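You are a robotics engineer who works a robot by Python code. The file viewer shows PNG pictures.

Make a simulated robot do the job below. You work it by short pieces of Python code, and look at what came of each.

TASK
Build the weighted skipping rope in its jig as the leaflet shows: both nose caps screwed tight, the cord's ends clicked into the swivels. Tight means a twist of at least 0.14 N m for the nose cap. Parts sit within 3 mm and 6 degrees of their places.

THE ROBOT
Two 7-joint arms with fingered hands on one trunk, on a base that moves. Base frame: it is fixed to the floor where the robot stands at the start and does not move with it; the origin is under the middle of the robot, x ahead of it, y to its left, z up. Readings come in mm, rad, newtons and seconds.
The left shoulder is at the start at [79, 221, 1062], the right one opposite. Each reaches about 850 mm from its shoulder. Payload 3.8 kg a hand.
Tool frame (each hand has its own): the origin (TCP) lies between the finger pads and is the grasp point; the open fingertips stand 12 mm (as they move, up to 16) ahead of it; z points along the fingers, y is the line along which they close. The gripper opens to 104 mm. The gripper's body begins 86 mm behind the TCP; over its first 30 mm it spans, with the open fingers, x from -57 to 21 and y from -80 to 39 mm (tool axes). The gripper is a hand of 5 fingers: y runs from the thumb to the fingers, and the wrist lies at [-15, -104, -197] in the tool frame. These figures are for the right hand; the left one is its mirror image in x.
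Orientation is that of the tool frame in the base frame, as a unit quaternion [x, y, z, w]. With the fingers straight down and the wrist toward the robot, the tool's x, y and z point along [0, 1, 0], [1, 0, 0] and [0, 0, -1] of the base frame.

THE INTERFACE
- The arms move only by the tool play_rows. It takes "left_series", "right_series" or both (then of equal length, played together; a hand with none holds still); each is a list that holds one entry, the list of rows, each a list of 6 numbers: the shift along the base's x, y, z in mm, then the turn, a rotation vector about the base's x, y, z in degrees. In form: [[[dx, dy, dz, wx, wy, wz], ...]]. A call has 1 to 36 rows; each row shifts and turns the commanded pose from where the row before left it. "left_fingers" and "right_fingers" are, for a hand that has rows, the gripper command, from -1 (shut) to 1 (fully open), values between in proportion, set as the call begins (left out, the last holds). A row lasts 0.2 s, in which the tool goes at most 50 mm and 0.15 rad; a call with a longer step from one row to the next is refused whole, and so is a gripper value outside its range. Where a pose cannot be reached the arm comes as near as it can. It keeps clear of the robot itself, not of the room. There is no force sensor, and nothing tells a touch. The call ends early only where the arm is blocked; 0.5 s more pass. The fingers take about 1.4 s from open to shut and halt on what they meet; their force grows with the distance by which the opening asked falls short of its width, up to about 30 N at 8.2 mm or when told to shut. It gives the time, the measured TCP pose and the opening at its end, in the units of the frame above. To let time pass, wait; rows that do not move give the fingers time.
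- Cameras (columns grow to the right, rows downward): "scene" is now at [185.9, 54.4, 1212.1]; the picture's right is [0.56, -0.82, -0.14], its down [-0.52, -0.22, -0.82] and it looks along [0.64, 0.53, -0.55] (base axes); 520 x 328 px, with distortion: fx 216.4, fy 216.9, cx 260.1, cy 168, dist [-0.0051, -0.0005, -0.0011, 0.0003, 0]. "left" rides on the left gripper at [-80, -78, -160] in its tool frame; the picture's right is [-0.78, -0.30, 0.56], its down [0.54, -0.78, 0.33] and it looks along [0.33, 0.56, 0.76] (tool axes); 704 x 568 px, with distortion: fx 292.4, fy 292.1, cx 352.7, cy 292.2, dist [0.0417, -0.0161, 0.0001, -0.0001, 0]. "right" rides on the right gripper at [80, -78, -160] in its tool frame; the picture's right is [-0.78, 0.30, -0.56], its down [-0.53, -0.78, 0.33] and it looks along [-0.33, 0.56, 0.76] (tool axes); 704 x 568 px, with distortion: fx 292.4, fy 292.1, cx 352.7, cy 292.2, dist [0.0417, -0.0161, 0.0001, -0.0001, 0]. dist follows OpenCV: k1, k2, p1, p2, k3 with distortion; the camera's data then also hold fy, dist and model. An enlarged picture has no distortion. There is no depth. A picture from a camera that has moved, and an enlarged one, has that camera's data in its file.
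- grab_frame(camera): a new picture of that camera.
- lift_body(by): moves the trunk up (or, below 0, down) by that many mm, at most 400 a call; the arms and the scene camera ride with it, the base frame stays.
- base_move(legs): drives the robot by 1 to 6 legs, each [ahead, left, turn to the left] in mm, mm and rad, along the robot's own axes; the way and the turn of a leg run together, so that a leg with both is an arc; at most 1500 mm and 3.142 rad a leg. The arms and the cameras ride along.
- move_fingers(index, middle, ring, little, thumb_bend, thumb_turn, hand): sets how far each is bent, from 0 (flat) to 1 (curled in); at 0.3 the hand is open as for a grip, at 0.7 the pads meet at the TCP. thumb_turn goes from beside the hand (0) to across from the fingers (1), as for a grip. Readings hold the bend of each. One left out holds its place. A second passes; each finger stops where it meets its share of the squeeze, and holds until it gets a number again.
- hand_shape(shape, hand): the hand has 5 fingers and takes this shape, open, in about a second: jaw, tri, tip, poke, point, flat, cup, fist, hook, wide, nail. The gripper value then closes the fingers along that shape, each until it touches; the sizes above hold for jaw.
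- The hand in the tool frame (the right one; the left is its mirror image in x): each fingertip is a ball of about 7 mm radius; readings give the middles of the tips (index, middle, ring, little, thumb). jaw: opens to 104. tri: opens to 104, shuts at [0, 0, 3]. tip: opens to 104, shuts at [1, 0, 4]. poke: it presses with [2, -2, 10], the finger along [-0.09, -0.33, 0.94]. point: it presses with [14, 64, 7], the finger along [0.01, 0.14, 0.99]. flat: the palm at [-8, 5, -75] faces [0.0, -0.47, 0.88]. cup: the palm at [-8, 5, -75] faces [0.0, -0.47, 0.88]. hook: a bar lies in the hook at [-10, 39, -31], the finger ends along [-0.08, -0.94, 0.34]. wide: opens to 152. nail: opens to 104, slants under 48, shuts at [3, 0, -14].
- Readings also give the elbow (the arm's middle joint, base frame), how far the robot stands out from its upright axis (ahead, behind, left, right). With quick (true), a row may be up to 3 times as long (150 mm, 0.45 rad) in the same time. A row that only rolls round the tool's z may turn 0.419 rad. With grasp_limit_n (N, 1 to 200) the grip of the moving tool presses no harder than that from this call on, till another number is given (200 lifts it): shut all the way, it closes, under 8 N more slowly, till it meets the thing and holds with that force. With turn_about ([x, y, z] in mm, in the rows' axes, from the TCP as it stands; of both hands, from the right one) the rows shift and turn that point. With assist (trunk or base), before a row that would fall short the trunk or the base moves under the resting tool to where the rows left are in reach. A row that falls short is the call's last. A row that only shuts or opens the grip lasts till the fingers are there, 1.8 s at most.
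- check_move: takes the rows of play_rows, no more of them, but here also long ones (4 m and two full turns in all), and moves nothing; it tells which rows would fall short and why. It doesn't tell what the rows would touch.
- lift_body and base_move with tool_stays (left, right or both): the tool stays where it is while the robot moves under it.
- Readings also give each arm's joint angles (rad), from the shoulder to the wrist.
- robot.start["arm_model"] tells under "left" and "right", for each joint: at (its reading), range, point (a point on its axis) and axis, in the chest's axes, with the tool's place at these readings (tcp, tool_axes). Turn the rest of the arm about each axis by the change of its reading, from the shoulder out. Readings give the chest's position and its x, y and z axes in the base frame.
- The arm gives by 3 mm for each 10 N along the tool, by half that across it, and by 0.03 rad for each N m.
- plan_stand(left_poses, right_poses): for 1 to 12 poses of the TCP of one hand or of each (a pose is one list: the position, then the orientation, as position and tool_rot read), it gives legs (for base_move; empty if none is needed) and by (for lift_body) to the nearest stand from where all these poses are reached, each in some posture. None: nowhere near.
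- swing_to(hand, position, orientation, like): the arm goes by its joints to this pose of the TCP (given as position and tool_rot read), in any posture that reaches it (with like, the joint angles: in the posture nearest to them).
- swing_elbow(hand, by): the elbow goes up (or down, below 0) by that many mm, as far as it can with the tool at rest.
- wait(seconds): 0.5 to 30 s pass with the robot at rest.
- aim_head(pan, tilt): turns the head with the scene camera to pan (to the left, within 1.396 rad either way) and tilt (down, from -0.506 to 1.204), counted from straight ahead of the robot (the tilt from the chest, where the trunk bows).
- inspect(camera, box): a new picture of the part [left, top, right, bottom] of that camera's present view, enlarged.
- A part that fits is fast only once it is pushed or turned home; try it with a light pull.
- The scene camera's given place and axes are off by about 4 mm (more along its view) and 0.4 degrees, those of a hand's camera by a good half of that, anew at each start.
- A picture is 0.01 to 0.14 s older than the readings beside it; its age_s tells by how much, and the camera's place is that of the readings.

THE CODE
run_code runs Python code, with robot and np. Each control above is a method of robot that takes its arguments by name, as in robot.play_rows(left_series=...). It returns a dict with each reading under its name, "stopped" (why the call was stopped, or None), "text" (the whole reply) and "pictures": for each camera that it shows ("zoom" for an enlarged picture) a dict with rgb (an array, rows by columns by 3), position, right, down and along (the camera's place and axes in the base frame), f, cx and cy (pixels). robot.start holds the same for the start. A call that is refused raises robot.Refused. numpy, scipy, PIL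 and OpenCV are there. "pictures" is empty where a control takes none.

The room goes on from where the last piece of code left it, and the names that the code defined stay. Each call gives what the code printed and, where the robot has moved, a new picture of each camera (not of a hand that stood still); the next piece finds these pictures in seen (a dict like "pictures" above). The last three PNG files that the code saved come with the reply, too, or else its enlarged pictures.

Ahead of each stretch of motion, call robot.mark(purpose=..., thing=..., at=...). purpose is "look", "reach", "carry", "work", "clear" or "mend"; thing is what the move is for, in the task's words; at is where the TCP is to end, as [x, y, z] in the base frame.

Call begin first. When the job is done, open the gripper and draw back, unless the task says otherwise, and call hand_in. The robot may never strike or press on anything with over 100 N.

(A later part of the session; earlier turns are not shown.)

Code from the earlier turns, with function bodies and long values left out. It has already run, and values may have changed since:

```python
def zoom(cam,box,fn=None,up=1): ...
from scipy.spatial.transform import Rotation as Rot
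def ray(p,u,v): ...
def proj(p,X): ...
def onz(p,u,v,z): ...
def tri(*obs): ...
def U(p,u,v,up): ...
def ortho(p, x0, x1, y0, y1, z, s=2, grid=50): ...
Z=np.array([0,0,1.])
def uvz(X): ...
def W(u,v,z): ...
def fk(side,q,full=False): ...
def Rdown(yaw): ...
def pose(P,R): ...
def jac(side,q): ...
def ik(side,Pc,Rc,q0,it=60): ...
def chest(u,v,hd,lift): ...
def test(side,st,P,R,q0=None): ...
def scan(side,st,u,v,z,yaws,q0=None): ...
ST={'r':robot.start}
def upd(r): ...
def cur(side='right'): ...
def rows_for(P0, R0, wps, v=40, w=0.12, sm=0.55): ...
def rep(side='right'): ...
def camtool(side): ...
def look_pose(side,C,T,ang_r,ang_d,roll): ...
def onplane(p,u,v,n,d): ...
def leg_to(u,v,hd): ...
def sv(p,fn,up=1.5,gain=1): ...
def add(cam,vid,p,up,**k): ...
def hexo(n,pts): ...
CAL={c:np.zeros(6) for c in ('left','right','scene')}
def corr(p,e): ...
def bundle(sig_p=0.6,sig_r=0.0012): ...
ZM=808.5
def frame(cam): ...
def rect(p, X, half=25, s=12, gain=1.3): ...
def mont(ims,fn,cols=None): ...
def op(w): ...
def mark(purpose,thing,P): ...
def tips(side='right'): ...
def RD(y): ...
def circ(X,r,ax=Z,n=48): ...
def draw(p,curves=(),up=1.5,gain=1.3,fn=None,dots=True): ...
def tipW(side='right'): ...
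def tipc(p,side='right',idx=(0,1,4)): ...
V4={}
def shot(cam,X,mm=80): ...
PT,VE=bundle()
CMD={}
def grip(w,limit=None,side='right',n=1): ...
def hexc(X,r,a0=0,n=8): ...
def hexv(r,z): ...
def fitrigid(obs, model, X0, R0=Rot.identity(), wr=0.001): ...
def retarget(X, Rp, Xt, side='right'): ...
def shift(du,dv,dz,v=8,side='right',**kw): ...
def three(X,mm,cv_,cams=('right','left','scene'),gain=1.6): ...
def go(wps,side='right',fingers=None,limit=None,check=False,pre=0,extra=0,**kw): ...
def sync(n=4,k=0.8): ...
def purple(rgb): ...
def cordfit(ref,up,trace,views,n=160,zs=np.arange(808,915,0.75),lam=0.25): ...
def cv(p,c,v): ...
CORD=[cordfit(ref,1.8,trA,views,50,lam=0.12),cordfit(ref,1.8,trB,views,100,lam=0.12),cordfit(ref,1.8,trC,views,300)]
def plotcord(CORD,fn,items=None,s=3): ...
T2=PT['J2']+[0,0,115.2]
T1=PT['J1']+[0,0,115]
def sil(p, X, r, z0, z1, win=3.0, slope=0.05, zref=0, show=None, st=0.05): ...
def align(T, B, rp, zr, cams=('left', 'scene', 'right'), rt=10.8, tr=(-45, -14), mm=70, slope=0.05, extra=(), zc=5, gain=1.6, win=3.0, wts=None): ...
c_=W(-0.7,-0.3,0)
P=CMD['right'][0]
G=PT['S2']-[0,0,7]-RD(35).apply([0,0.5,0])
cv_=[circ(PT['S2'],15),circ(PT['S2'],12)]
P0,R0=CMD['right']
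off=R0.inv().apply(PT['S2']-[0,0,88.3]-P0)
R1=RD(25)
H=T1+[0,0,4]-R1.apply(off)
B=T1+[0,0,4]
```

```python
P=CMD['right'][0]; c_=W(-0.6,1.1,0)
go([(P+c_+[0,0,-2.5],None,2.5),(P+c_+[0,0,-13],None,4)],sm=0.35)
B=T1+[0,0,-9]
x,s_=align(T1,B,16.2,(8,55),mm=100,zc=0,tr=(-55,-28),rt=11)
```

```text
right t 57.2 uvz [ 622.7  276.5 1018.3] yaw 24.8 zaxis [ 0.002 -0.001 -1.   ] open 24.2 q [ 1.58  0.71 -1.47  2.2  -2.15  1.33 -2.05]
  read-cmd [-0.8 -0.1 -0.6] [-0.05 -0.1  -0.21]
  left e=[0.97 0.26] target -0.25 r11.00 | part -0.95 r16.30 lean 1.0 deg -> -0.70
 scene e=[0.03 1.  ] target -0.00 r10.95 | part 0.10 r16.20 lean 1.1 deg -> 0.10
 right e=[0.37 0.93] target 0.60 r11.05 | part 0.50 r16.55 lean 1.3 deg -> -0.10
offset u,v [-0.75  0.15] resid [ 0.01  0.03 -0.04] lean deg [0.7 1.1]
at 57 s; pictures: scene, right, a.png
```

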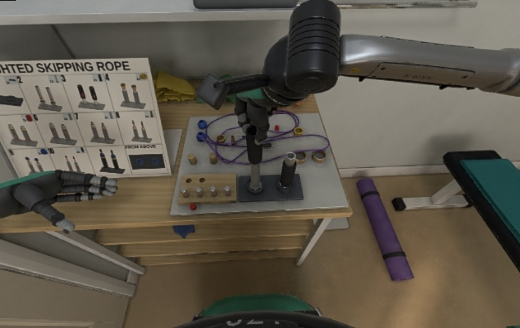

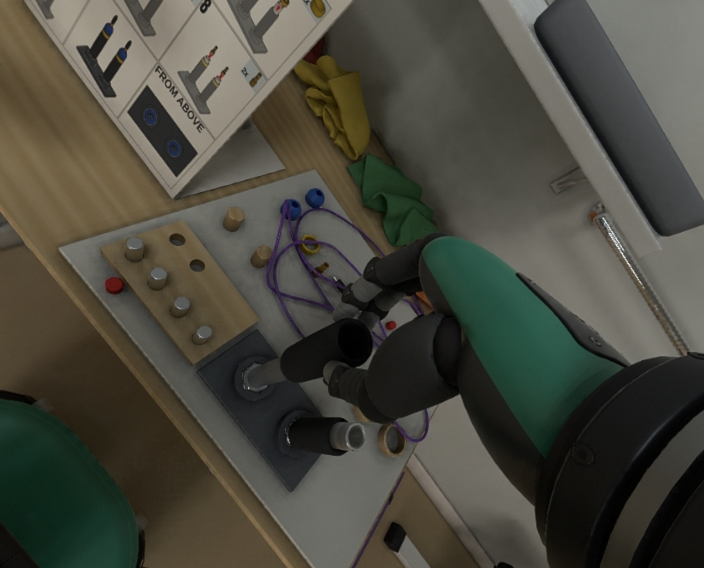

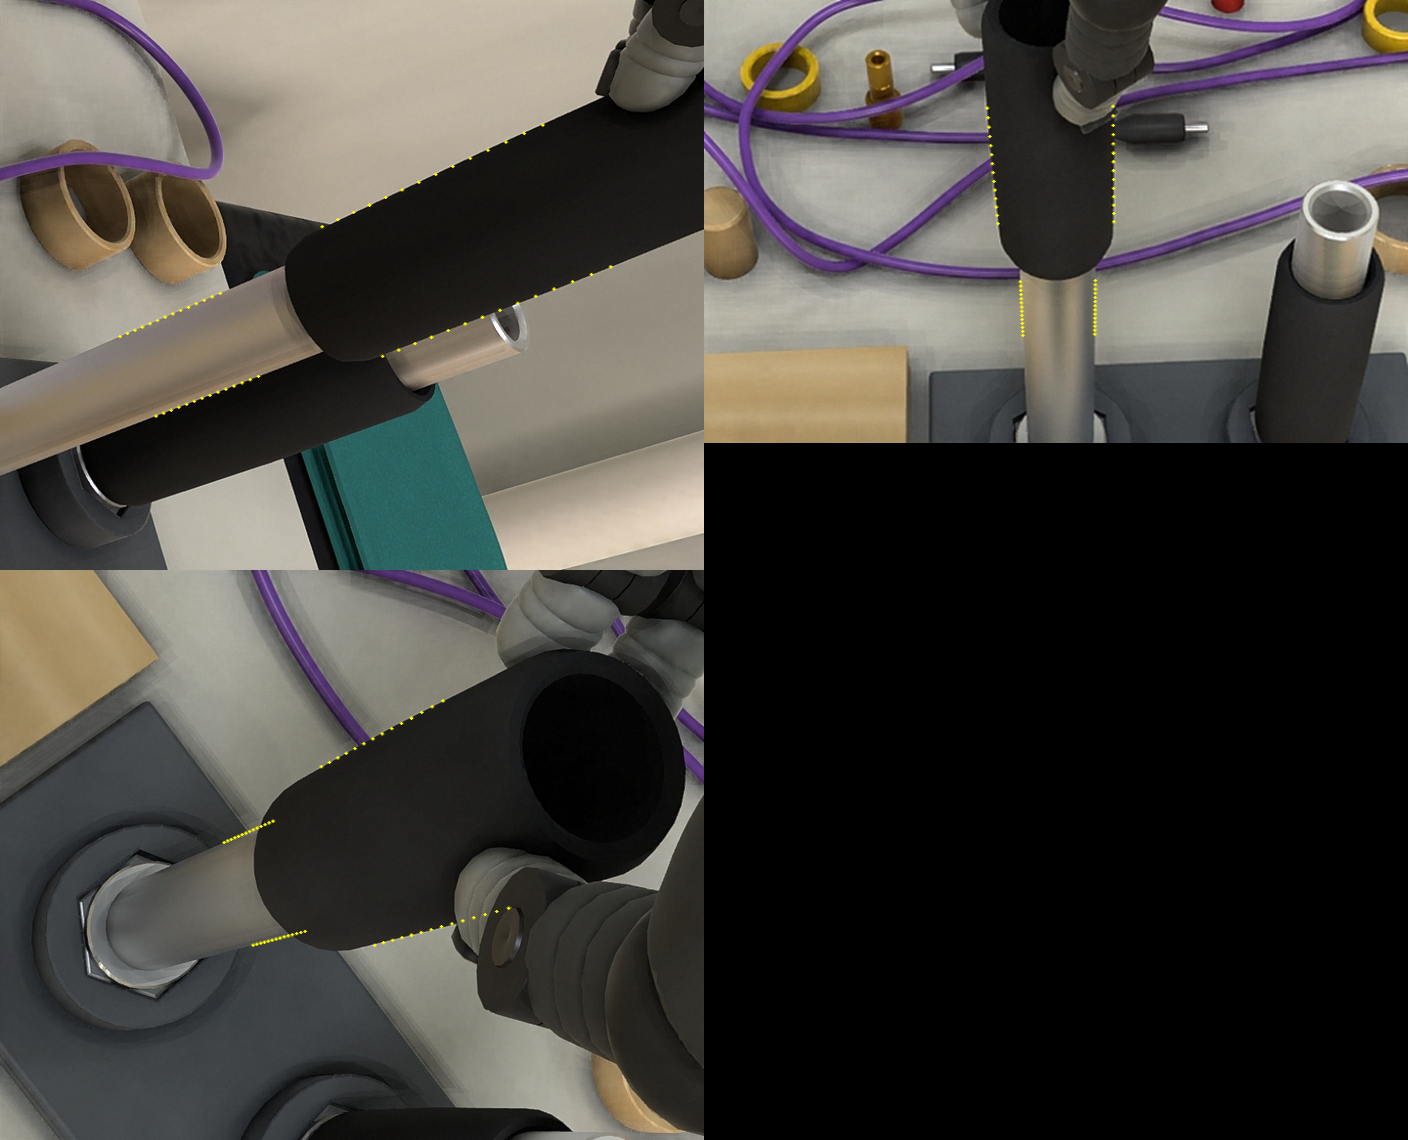

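```python
P=CMD['right'][0]; c_=W(-0.1,-1.5,0)
go([(P+c_*0.5+[0,0,-20],None,16),(P+c_+[0,0,-90],None,22),(P+c_+[0,0,-105.5],None,8)])
P=CMD['right'][0]
mark('clear','grip sleeve',P+[0,0,60])
go([(P+[0,0,60],None,28)],fingers=op(46),pre=2); sync()
cv_=[circ(T+[0,0,z],r_) for T in (T1,T2) for z,r_ in ((0,11),(-26,15),(-114,15))]
p=shot('left',(T1+T2)/2+[0,0,-55],160); draw(p,cv_,1.5,1.6,fn='a.png')
p=shot('scene',W(810,380,820),130); draw(p,[np.vstack(CORD)[::2]],2,1.3,fn='b.png')
p=shot('scene',W(830,150,820),130); draw(p,[np.vstack(CORD)[::2],circ(PT['R1'],15)],2,1.3,fn='c.png')
```

```text
right t 59.2 uvz [623.2 275.  913.7] yaw 24.8 zaxis [ 0.002 -0.001 -1.   ] open 24.4 q [ 1.4   0.71 -1.63  2.15 -2.44  1.18 -1.99]
  read-cmd [-0.1 -0.   0.3] [-0.05 -0.1  -0.21]
right t 61.9 uvz [623.  274.2 972.7] yaw 24.8 zaxis [ 0.002 -0.001 -1.   ] open 46.0 q [ 1.5   0.72 -1.54  2.2  -2.27  1.27 -2.03]
  read-cmd [-0.3 -0.9 -0.7] [-0.05 -0.1  -0.21]
sync [-0.2 -0.2 -0.3] [-0.04 -0.08 -0.17]
at 62 s; pictures: scene, right, a.png, b.png, c.png
```

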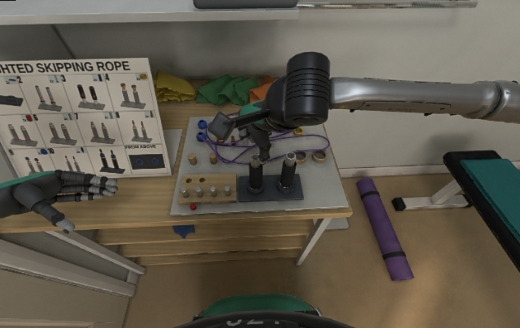

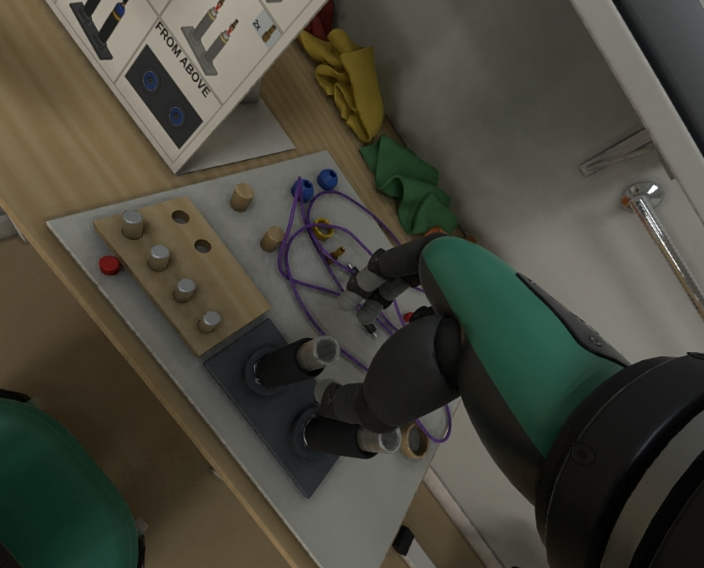

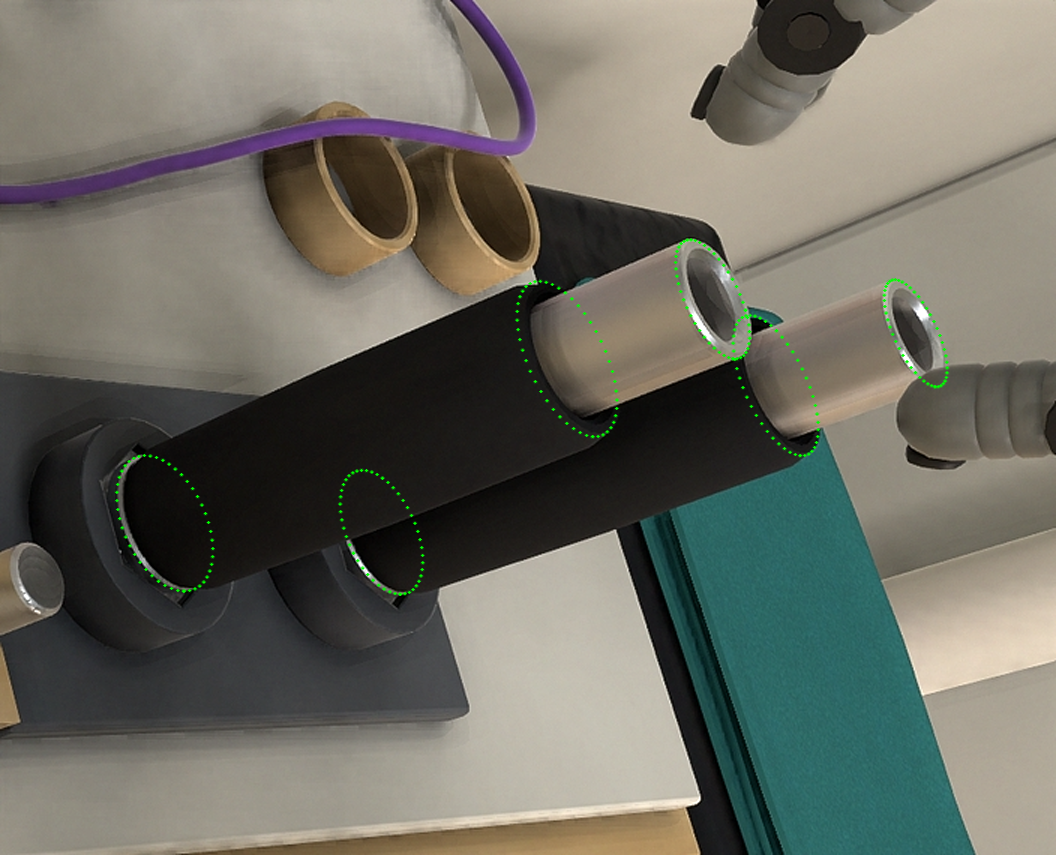

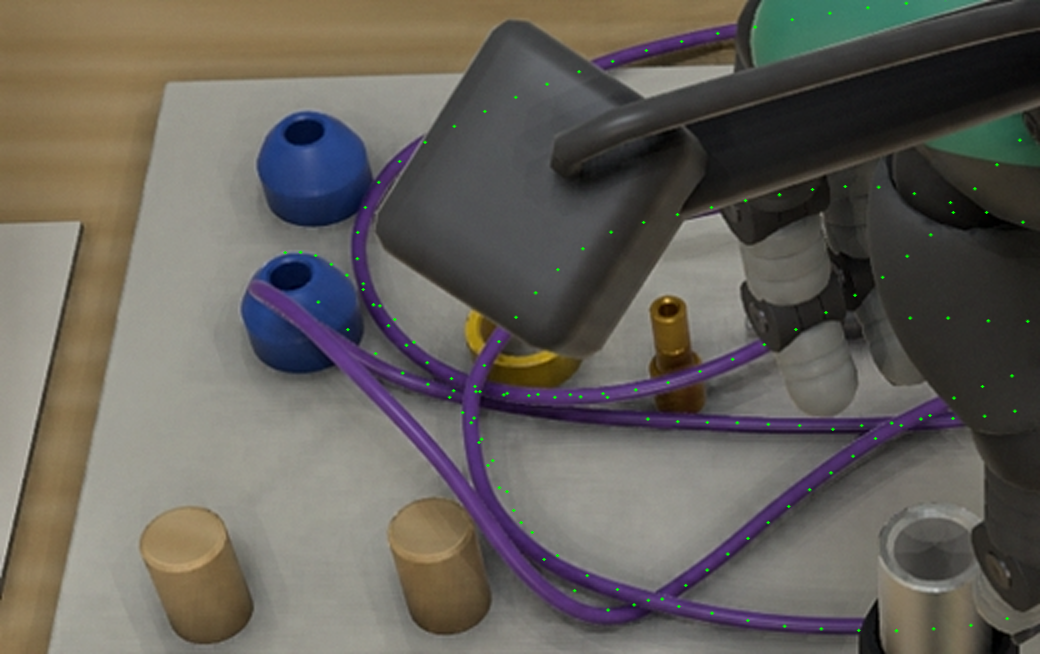

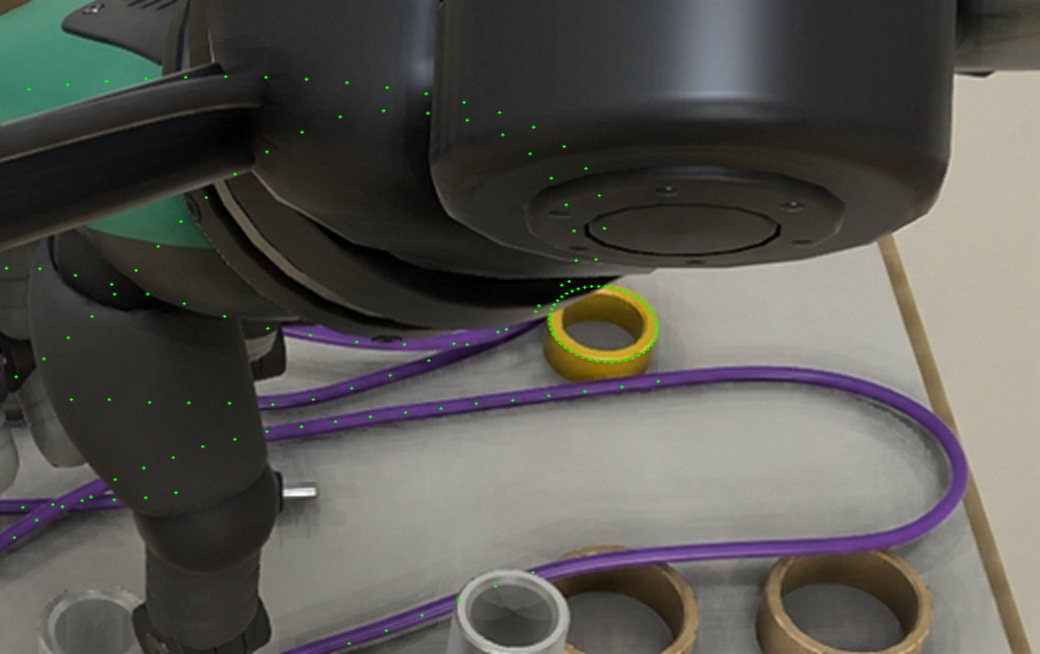

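```python
SPH=[((80,-78,-160),30),((40,-90,-175),25),((-15,-104,-197),62),((-15,-70,-150),52),((-15,-25,-110),45),((-15,15,-85),38),((-40,15,-45),22),((0,35,-45),22),((0,-40,-50),22)]
def dbox(x,lo,hi): return np.linalg.norm(np.maximum(np.maximum(np.array(lo)-x,x-np.array(hi)),0))
def dseg(x,a,b):
    a,b=np.array(a,float),np.array(b,float); t=np.clip((x-a)@(b-a)/((b-a)@(b-a)),0,1); return np.linalg.norm(x-a-t*(b-a))
TOPZ=[947,947]
def clear(wps,side='right',**kw):
    P,R=CMD.get(side) or cur(side); best={}
    Pl_,Rl_=cur('left' if side=='right' else 'right'); m=np.array([-1,1,1]) if side=='right' else np.array([1,1,1])
    oth=[(uvz(Pl_+Rl_.apply(np.array(c)*m)),r_) for c,r_ in SPH+[((-15,60,0),35),((0,-60,0),15)]]
    for row in rows_for(P,R,wps,**kw):
      for h in range(2):
        P=P+np.array(row[:3])/2; R=Rot.from_rotvec(np.array(row[3:])/2,degrees=True)*R
        for c,r_ in SPH:
            x=uvz(P+R.apply(np.array(c)*-m*[1,-1,-1]))
            d={'shelf':dbox(x,(880,160,1115),(1200,950,1145)),'tray':dbox(x,(890,170,1140),(1100,420,1190)),'leaflet':min(dseg(x,(684,max(514,x[1]),804),(832,max(514,x[1]),1065)),dbox(x,(684,514,800),(880,900,815))),
               'handles':min(dseg(x,(624.5,v,830),(624.5,v,z)) for v,z in zip((275.7,195.7),TOPZ))-16,'other':min(np.linalg.norm(x-o)-ro for o,ro in oth),'mat':x[2]-ZM}
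            for k,v in d.items(): best[k]=min(best.get(k,1e9),round(v-r_))
    print('clearance',best)
G=W(830.4,126.6,819.8)-RD(-70).apply([0,0.6,0])
wpR1=[(W(690,230,975),RD(0)),(W(790,145,900),RD(-55)),(G+[0,0,36],RD(-70),25)]
clear(wpR1+[(G,None)]); go(wpR1+[(G,None,10)],check=True)
```

```text
clearance {'shelf': 54, 'tray': 81, 'leaflet': 216, 'handles': 41, 'other': 266, 'mat': 34}
19 rows: every row is in reach
at 62 s; pictures: scene
```

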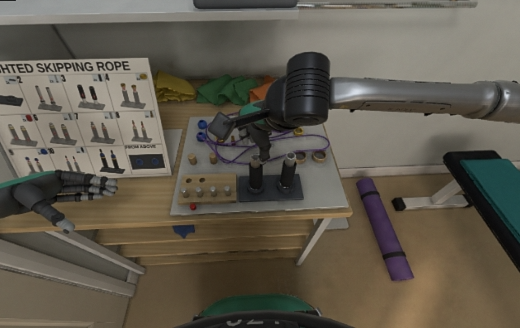

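```python
mark('reach','yellow ring',G)
go(wpR1[:2]+[(G+[0,0,20],RD(-70),22)],fingers=op(38)); tips()
def tipsat(G,R,p,idx=(0,1,4),side='right'):
    tp=G+R.apply(np.array(ST['r'][side+'_fingertips'])[list(idx)]); return [(circ(t,7,Z,24),3) for t in tp]
cv_=[circ(PT['R1'],15),circ(PT['R1'],12)]
for c,fn in zip(('right','scene'),'ab'):
    p=shot(c,PT['R1']+[0,0,5],90); draw(p,cv_+tipc(p)+tipsat(G,RD(-70),p),1.5 if c!='scene' else 2,1.4,fn=fn+'.png')
V5={'r':shot('right',W(810,300,820),260),'s':shot('scene',W(810,370,820),130),'l':shot('left',W(810,370,820),130)}
draw(V5['l'],[np.vstack(CORD)[::2],(circ(PT['R2'],15),1)],1.5,1.4,fn='c.png');
```

```text
right t 65.7 uvz [830.2 127.3 838.6] yaw -70.1 zaxis [ 0.002  0.006 -1.   ] open 37.5 q [ 1.34  0.17 -1.53  0.83 -2.4   1.58 -1.18]
  read-cmd [ 0.   0.1 -1.2] [ 0.36 -0.01 -0.12]
tri 37.5 [[8.9, 25.9, 3.9], [-7.6, 25.6, 3.8], [-24.3, -7.2, -54.6], [-35.4, -7.7, -60.8], [-0.4, -27.1, 3.9]] [0.56, 0.55, 0.95, 0.96, 0.55, 1.0]
at 66 s; pictures: scene, right, a.png, b.png, c.png
```

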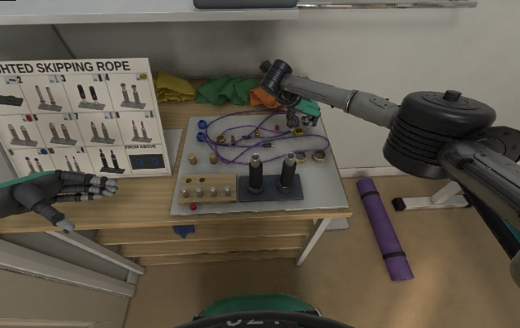

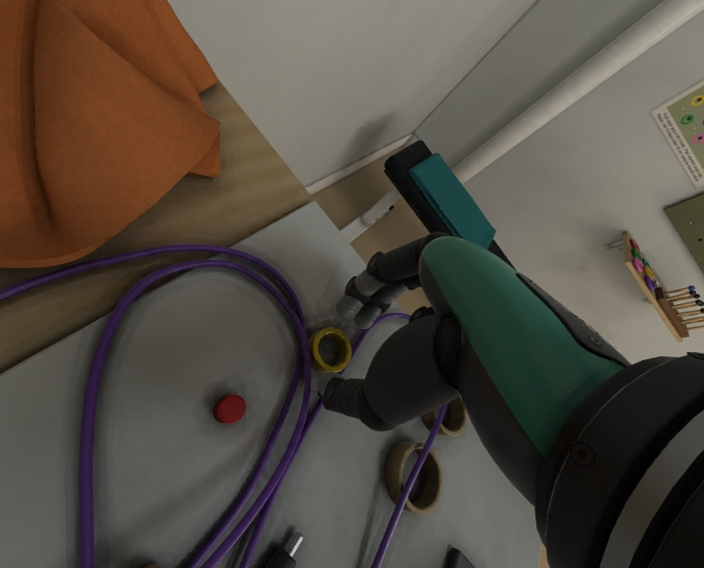

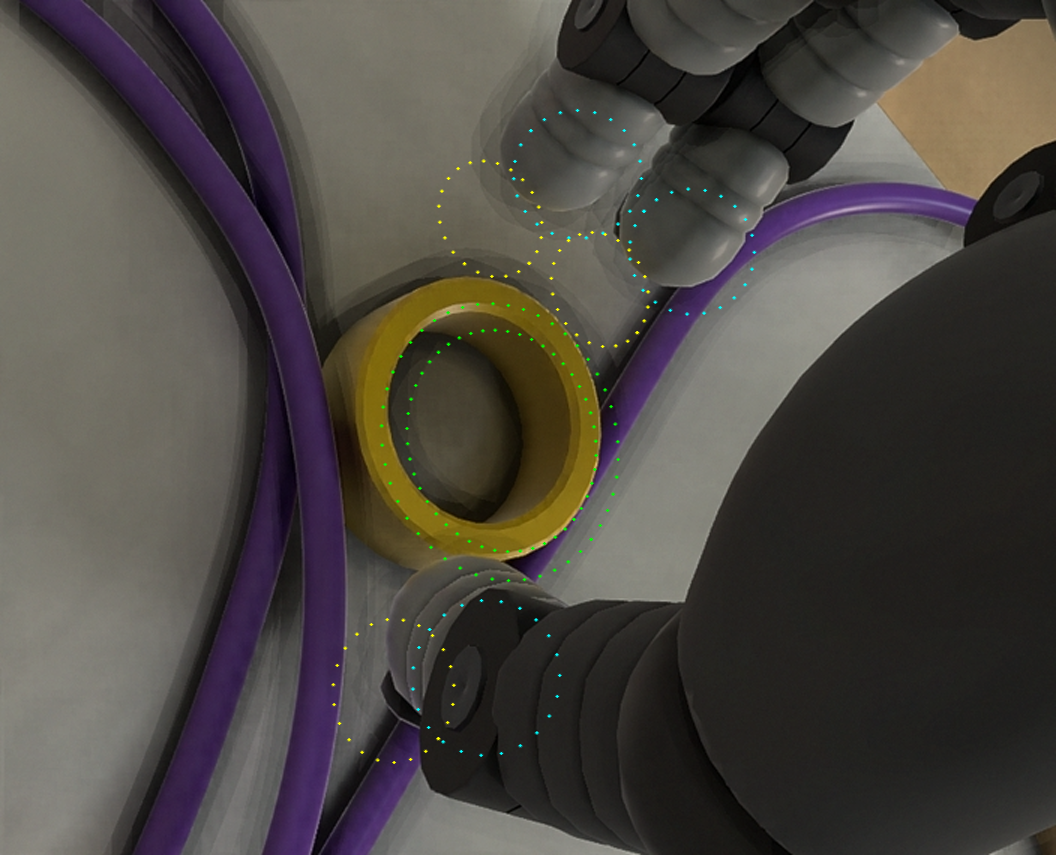

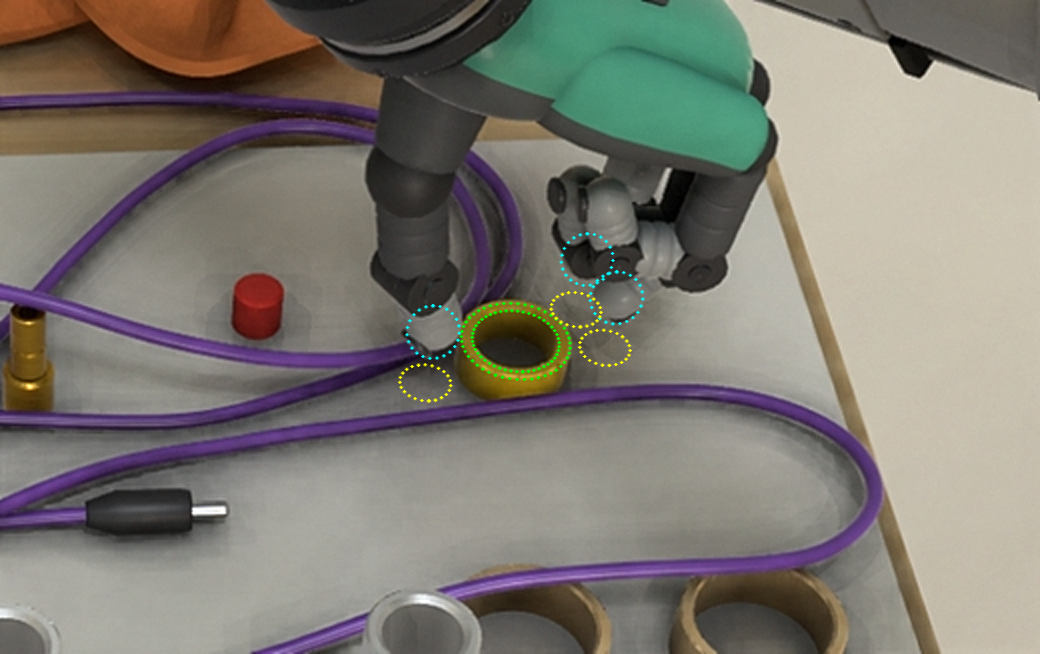

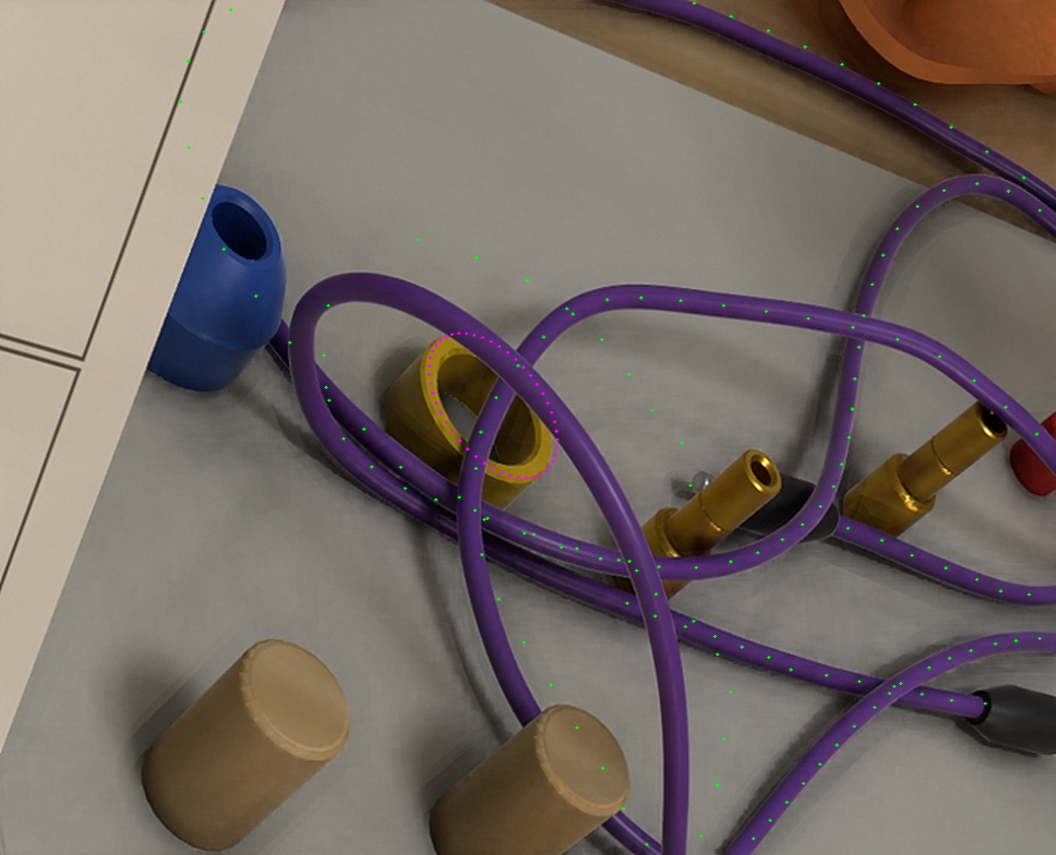

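```python
MS=[]
def msample():
    p=robot.grab_frame(camera='right')['pictures']['right']; P,R=cur(); M=R.as_matrix()
    MS.append((M.T@(p['position']-P),M.T@np.stack([p['right'],p['down'],p['along']],1)))
MS.append(camtool('right')); msample()
_shot=shot
def shot(cam,X,mm=80):
    q=_shot(cam,X,mm)
    if cam=='right' and 'right' in CMD:
        P,R=CMD['right']; pm=(np.sum([m[0] for m in MS],0)+6*np.array([79.5,-78,-159.8]))/(len(MS)+6); Rm=Rot.from_matrix([m[1] for m in MS]).mean()
        raw=dict(q['raw']); raw['position']=P+R.apply(pm); raw['right'],raw['down'],raw['along']=(R*Rm).as_matrix().T
        q2=corr(raw,CAL['right']); q2['cam']=cam; q2['raw']=raw; return q2
    return q
def tipW(side='right'):
    P,R=CMD.get(side) or cur(side); return P+R.apply(np.array(ST['r'][side+'_fingertips']))
go([(G+[0,0,0.3],None,10)]); msample()
grip(21)
p=shot('right',PT['R1'],70); draw(p,[circ(PT['R1'],15),circ(PT['R1'],12)]+tipc(p),1.5,1.4,fn='a.png')
p=shot('scene',PT['R1'],70); draw(p,[circ(PT['R1'],15),circ(PT['R1'],12)]+tipc(p),2,1.4,fn='b.png');
```

```text
right t 66.7 uvz [830.8 128.  820.9] yaw -69.9 zaxis [ 0.004  0.002 -1.   ] open 37.8 q [ 1.31  0.14 -1.55  0.77 -2.41  1.53 -1.18]
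  read-cmd [0.6 0.8 0.8] [ 0.17 -0.19  0.1 ]
right t 67.5 uvz [831.6 128.3 821.5] yaw -69.9 zaxis [ 0.002  0.004 -1.   ] open 27.0 q [ 1.31  0.14 -1.55  0.77 -2.4   1.53 -1.18]
tri 27.0 [[7.4, 20.4, 4.2], [-8.8, 19.8, 4.7], [-24.3, -7.2, -54.6], [-35.4, -7.7, -60.8], [0.3, -22.8, 2.8]] [0.6, 0.6, 0.95, 0.96, 0.59, 1.0]
at 68 s; pictures: scene, right, a.png, b.png
```

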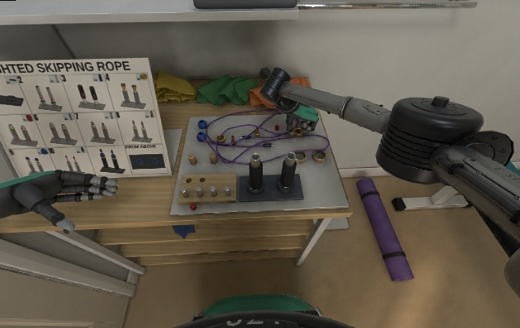

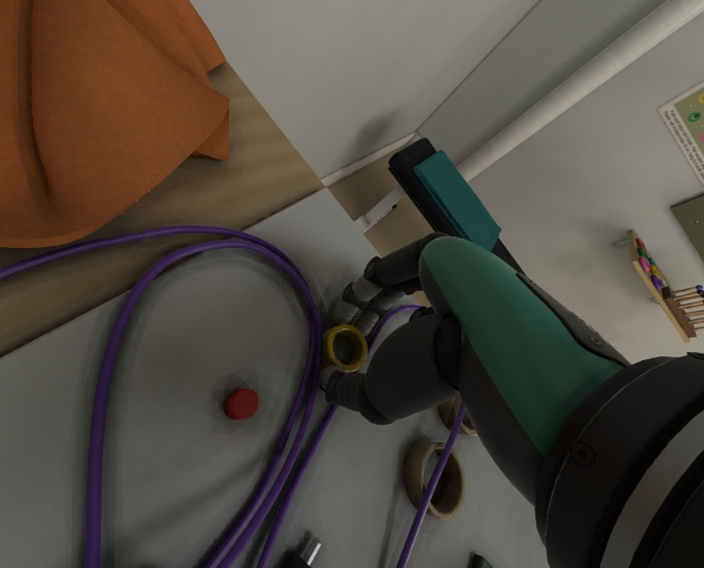

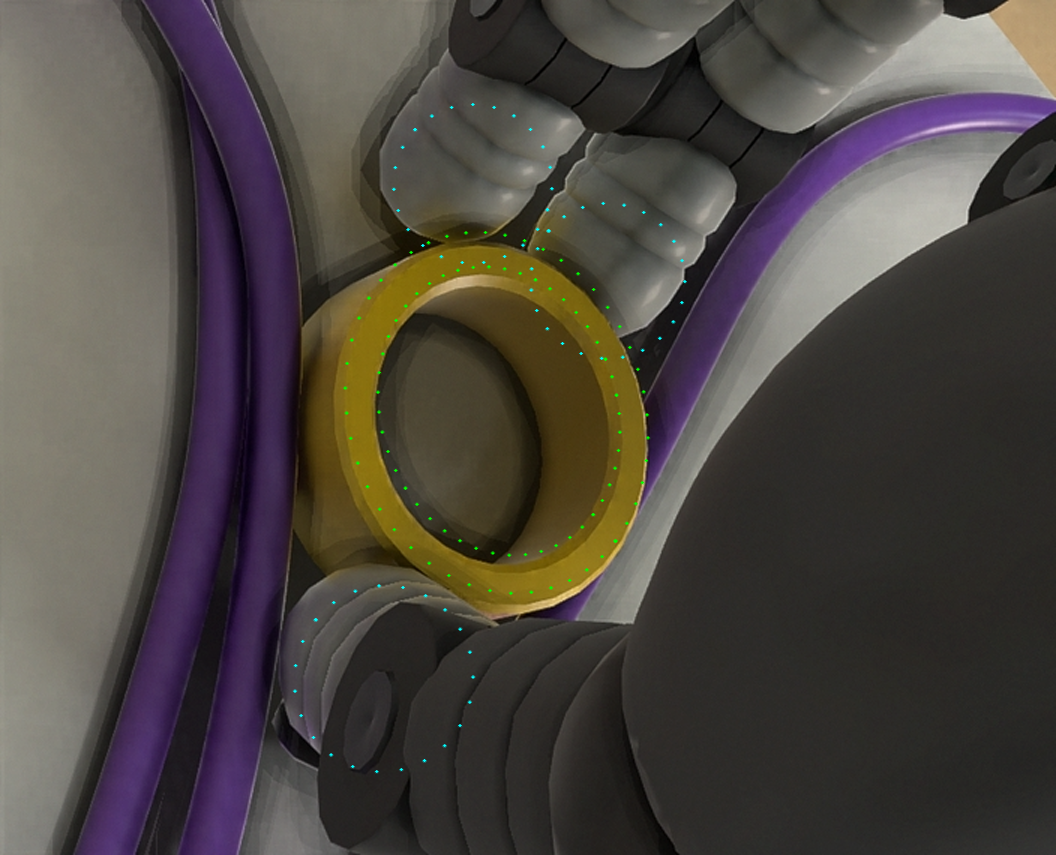

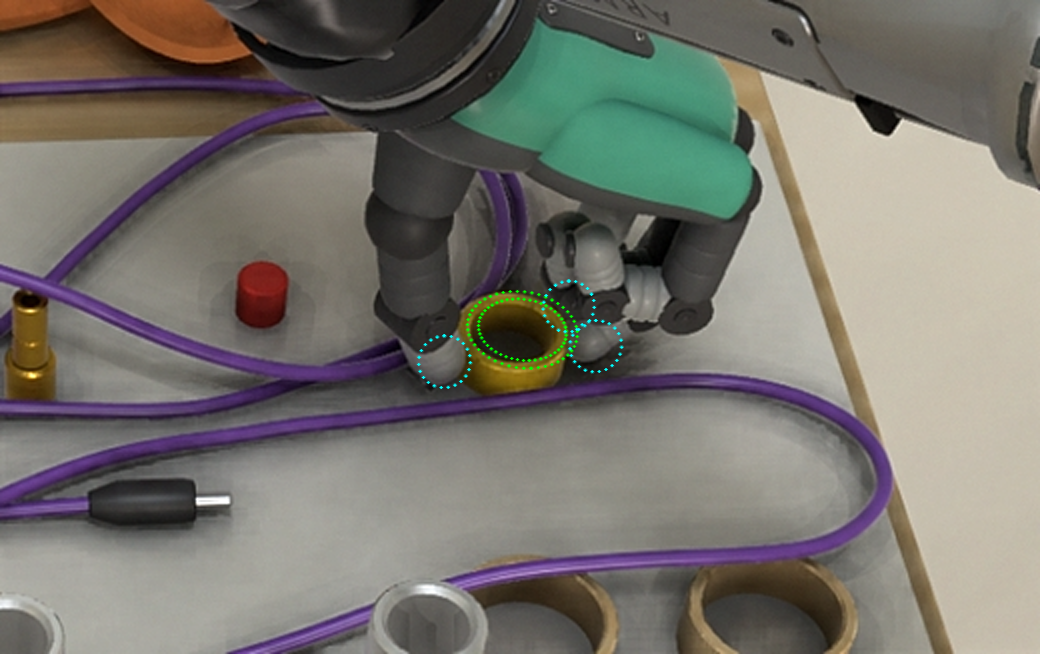

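```python
P0,R0=CMD['right']
off=R0.inv().apply(W(830.4,127.4,ZM)-P0); R1=RD(10)
H=T2+[0,0,3.5]-R1.apply(off)
mark('carry','yellow ring',H-[0,0,29])
wp=[(P0+[0,0,25],None,12),(W(795,135,900),RD(-55),35),(H+W(55,-15,22),RD(-5)),(H+[0,0,10],R1,30),(H,None,10)]
clear(wp); go(wp); tips(); msample()
B=T2+[0,0,3.5]
three(T2+[0,0,6],60,[(circ(T2,11),1),circ(B,15),circ(B+[0,0,12.5],15),circ(B+[0,0,12.5],12)],gain=1.5)
```

```text
clearance {'shelf': 55, 'tray': 81, 'leaflet': 233, 'handles': 31, 'other': 317, 'mat': 36}
right t 71.2 uvz [624.2 194.3 961.6] yaw 9.7 zaxis [-0.007  0.002 -1.   ] open 21.5 q [ 1.46  0.93 -1.53  2.3  -2.34  1.34 -1.87]
  read-cmd [-0.6 -1.  -0. ] [-0.    0.41 -0.32]
tri 21.5 [[8.0, 18.5, 4.2], [-8.7, 19.0, 5.4], [-25.0, -6.6, -61.8], [-36.0, -7.1, -67.8], [0.5, -21.2, 2.2]] [0.62, 0.6, 1.0, 1.0, 0.62, 1.0]
at 71 s; pictures: scene, right, a.png, b.png, c.png
```

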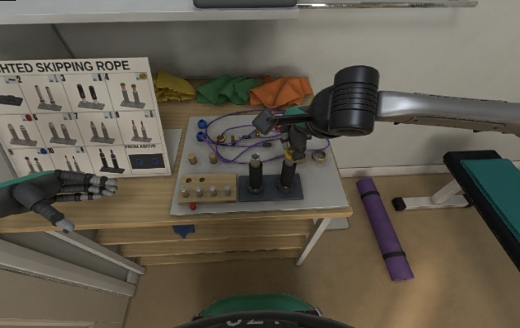

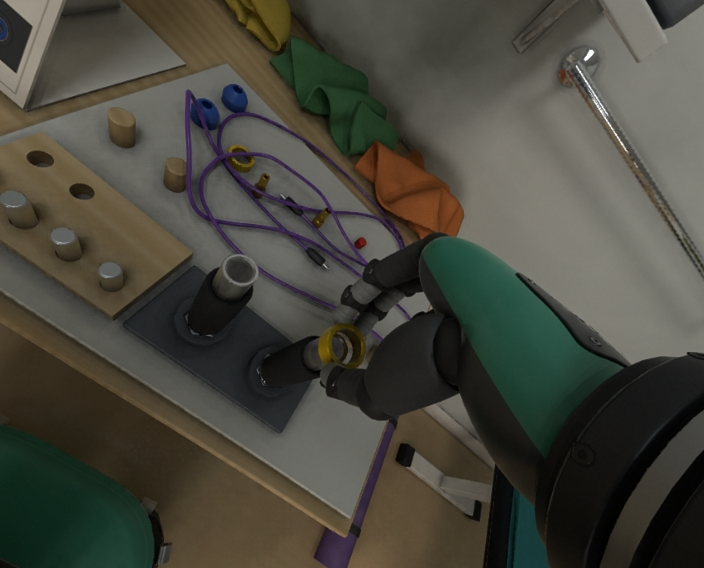

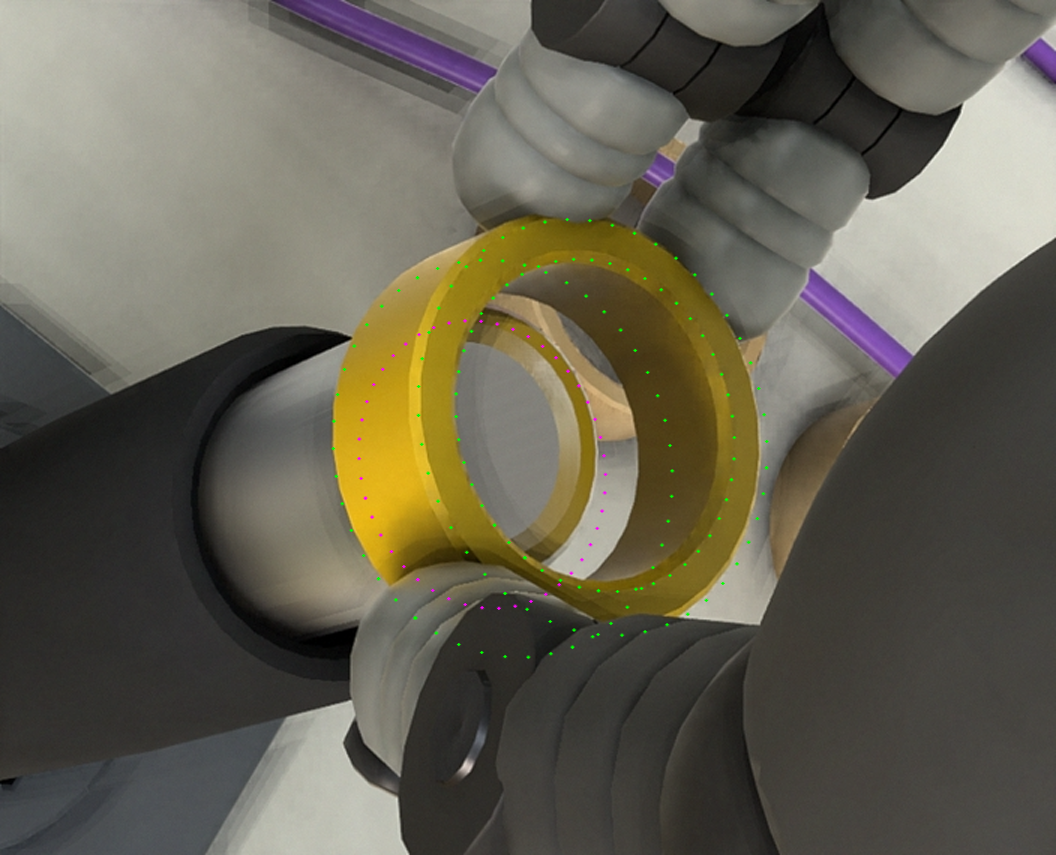

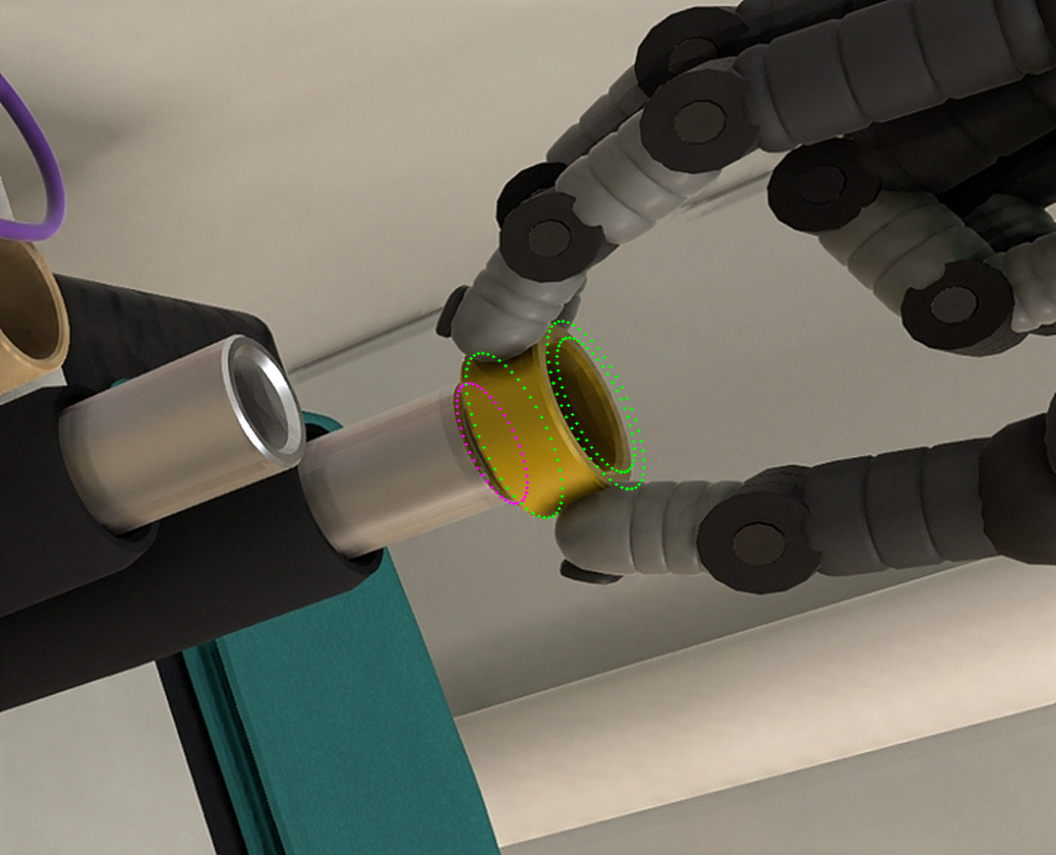

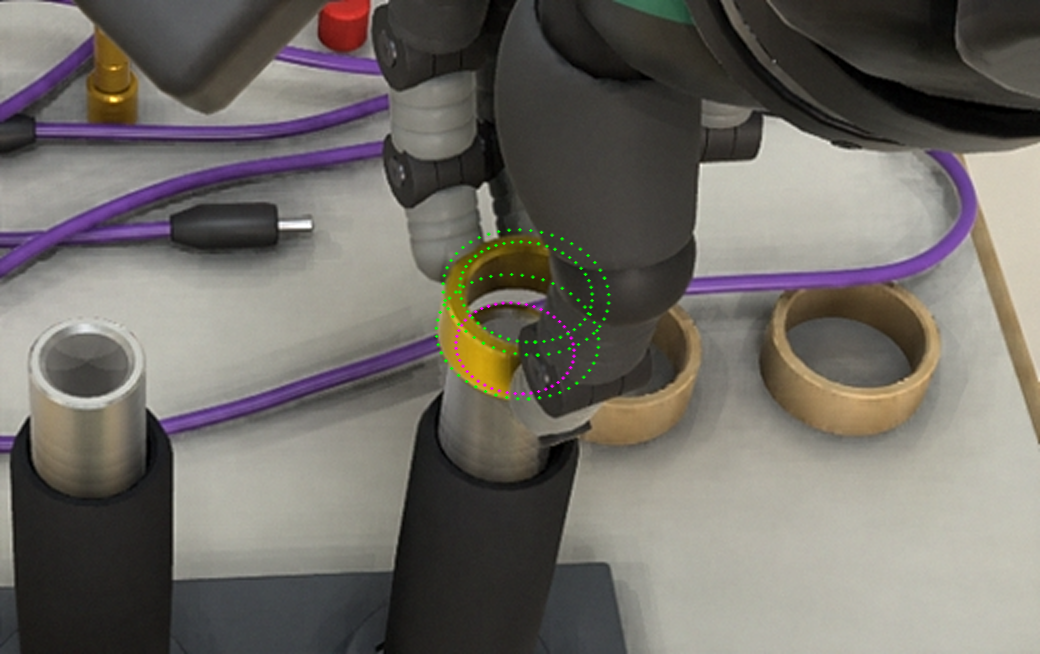

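```python
def tri3(r,l,s):
    o=[U(V4[c],*q,up) for c,q,up in (('right',r,1.5),('left',l,1.5),('scene',s,2)) if q is not None]
    return tri(*o)
Xr,e=tri3((587,422),(588,406),(525,297)); Xt,e2=tri3((475,461),(489,444),(512,349)); print(uvz(Xr-Xt),e,e2,uvz(Xt),uvz(T2))
d=uvz(Xr-Xt)
P=CMD['right'][0]; c_=W(-d[0],-d[1],0)*0.9
go([(P+c_+[0,0,-1],None,1.5),(P+c_+[0,0,-9],None,4),(P+c_+[0,0,-(d[2]-12.5)-26],None,7)],sm=0.35)
B=T2+[0,0,-26]
three(T2+[0,0,-12],70,[(circ(T2,11),1),circ(B,15),circ(B+[0,0,12.5],15)],gain=1.5,cams=('right','left'))
```

```text
[ 0.2 -0.5 15. ] [0.2, 0.2, 0.3] [0.1, 0.1, 0.1] [624.3 196.1 946.2] [624.6 195.5 946.5]
right t 73.7 uvz [624.7 194.8 933.7] yaw 9.7 zaxis [-0.007  0.002 -1.   ] open 23.1 q [ 1.41  0.93 -1.58  2.28 -2.43  1.29 -1.85]
  read-cmd [ 0.1 -1.   0.6] [-0.    0.41 -0.32]
at 74 s; pictures: scene, right, a.png, b.png
```

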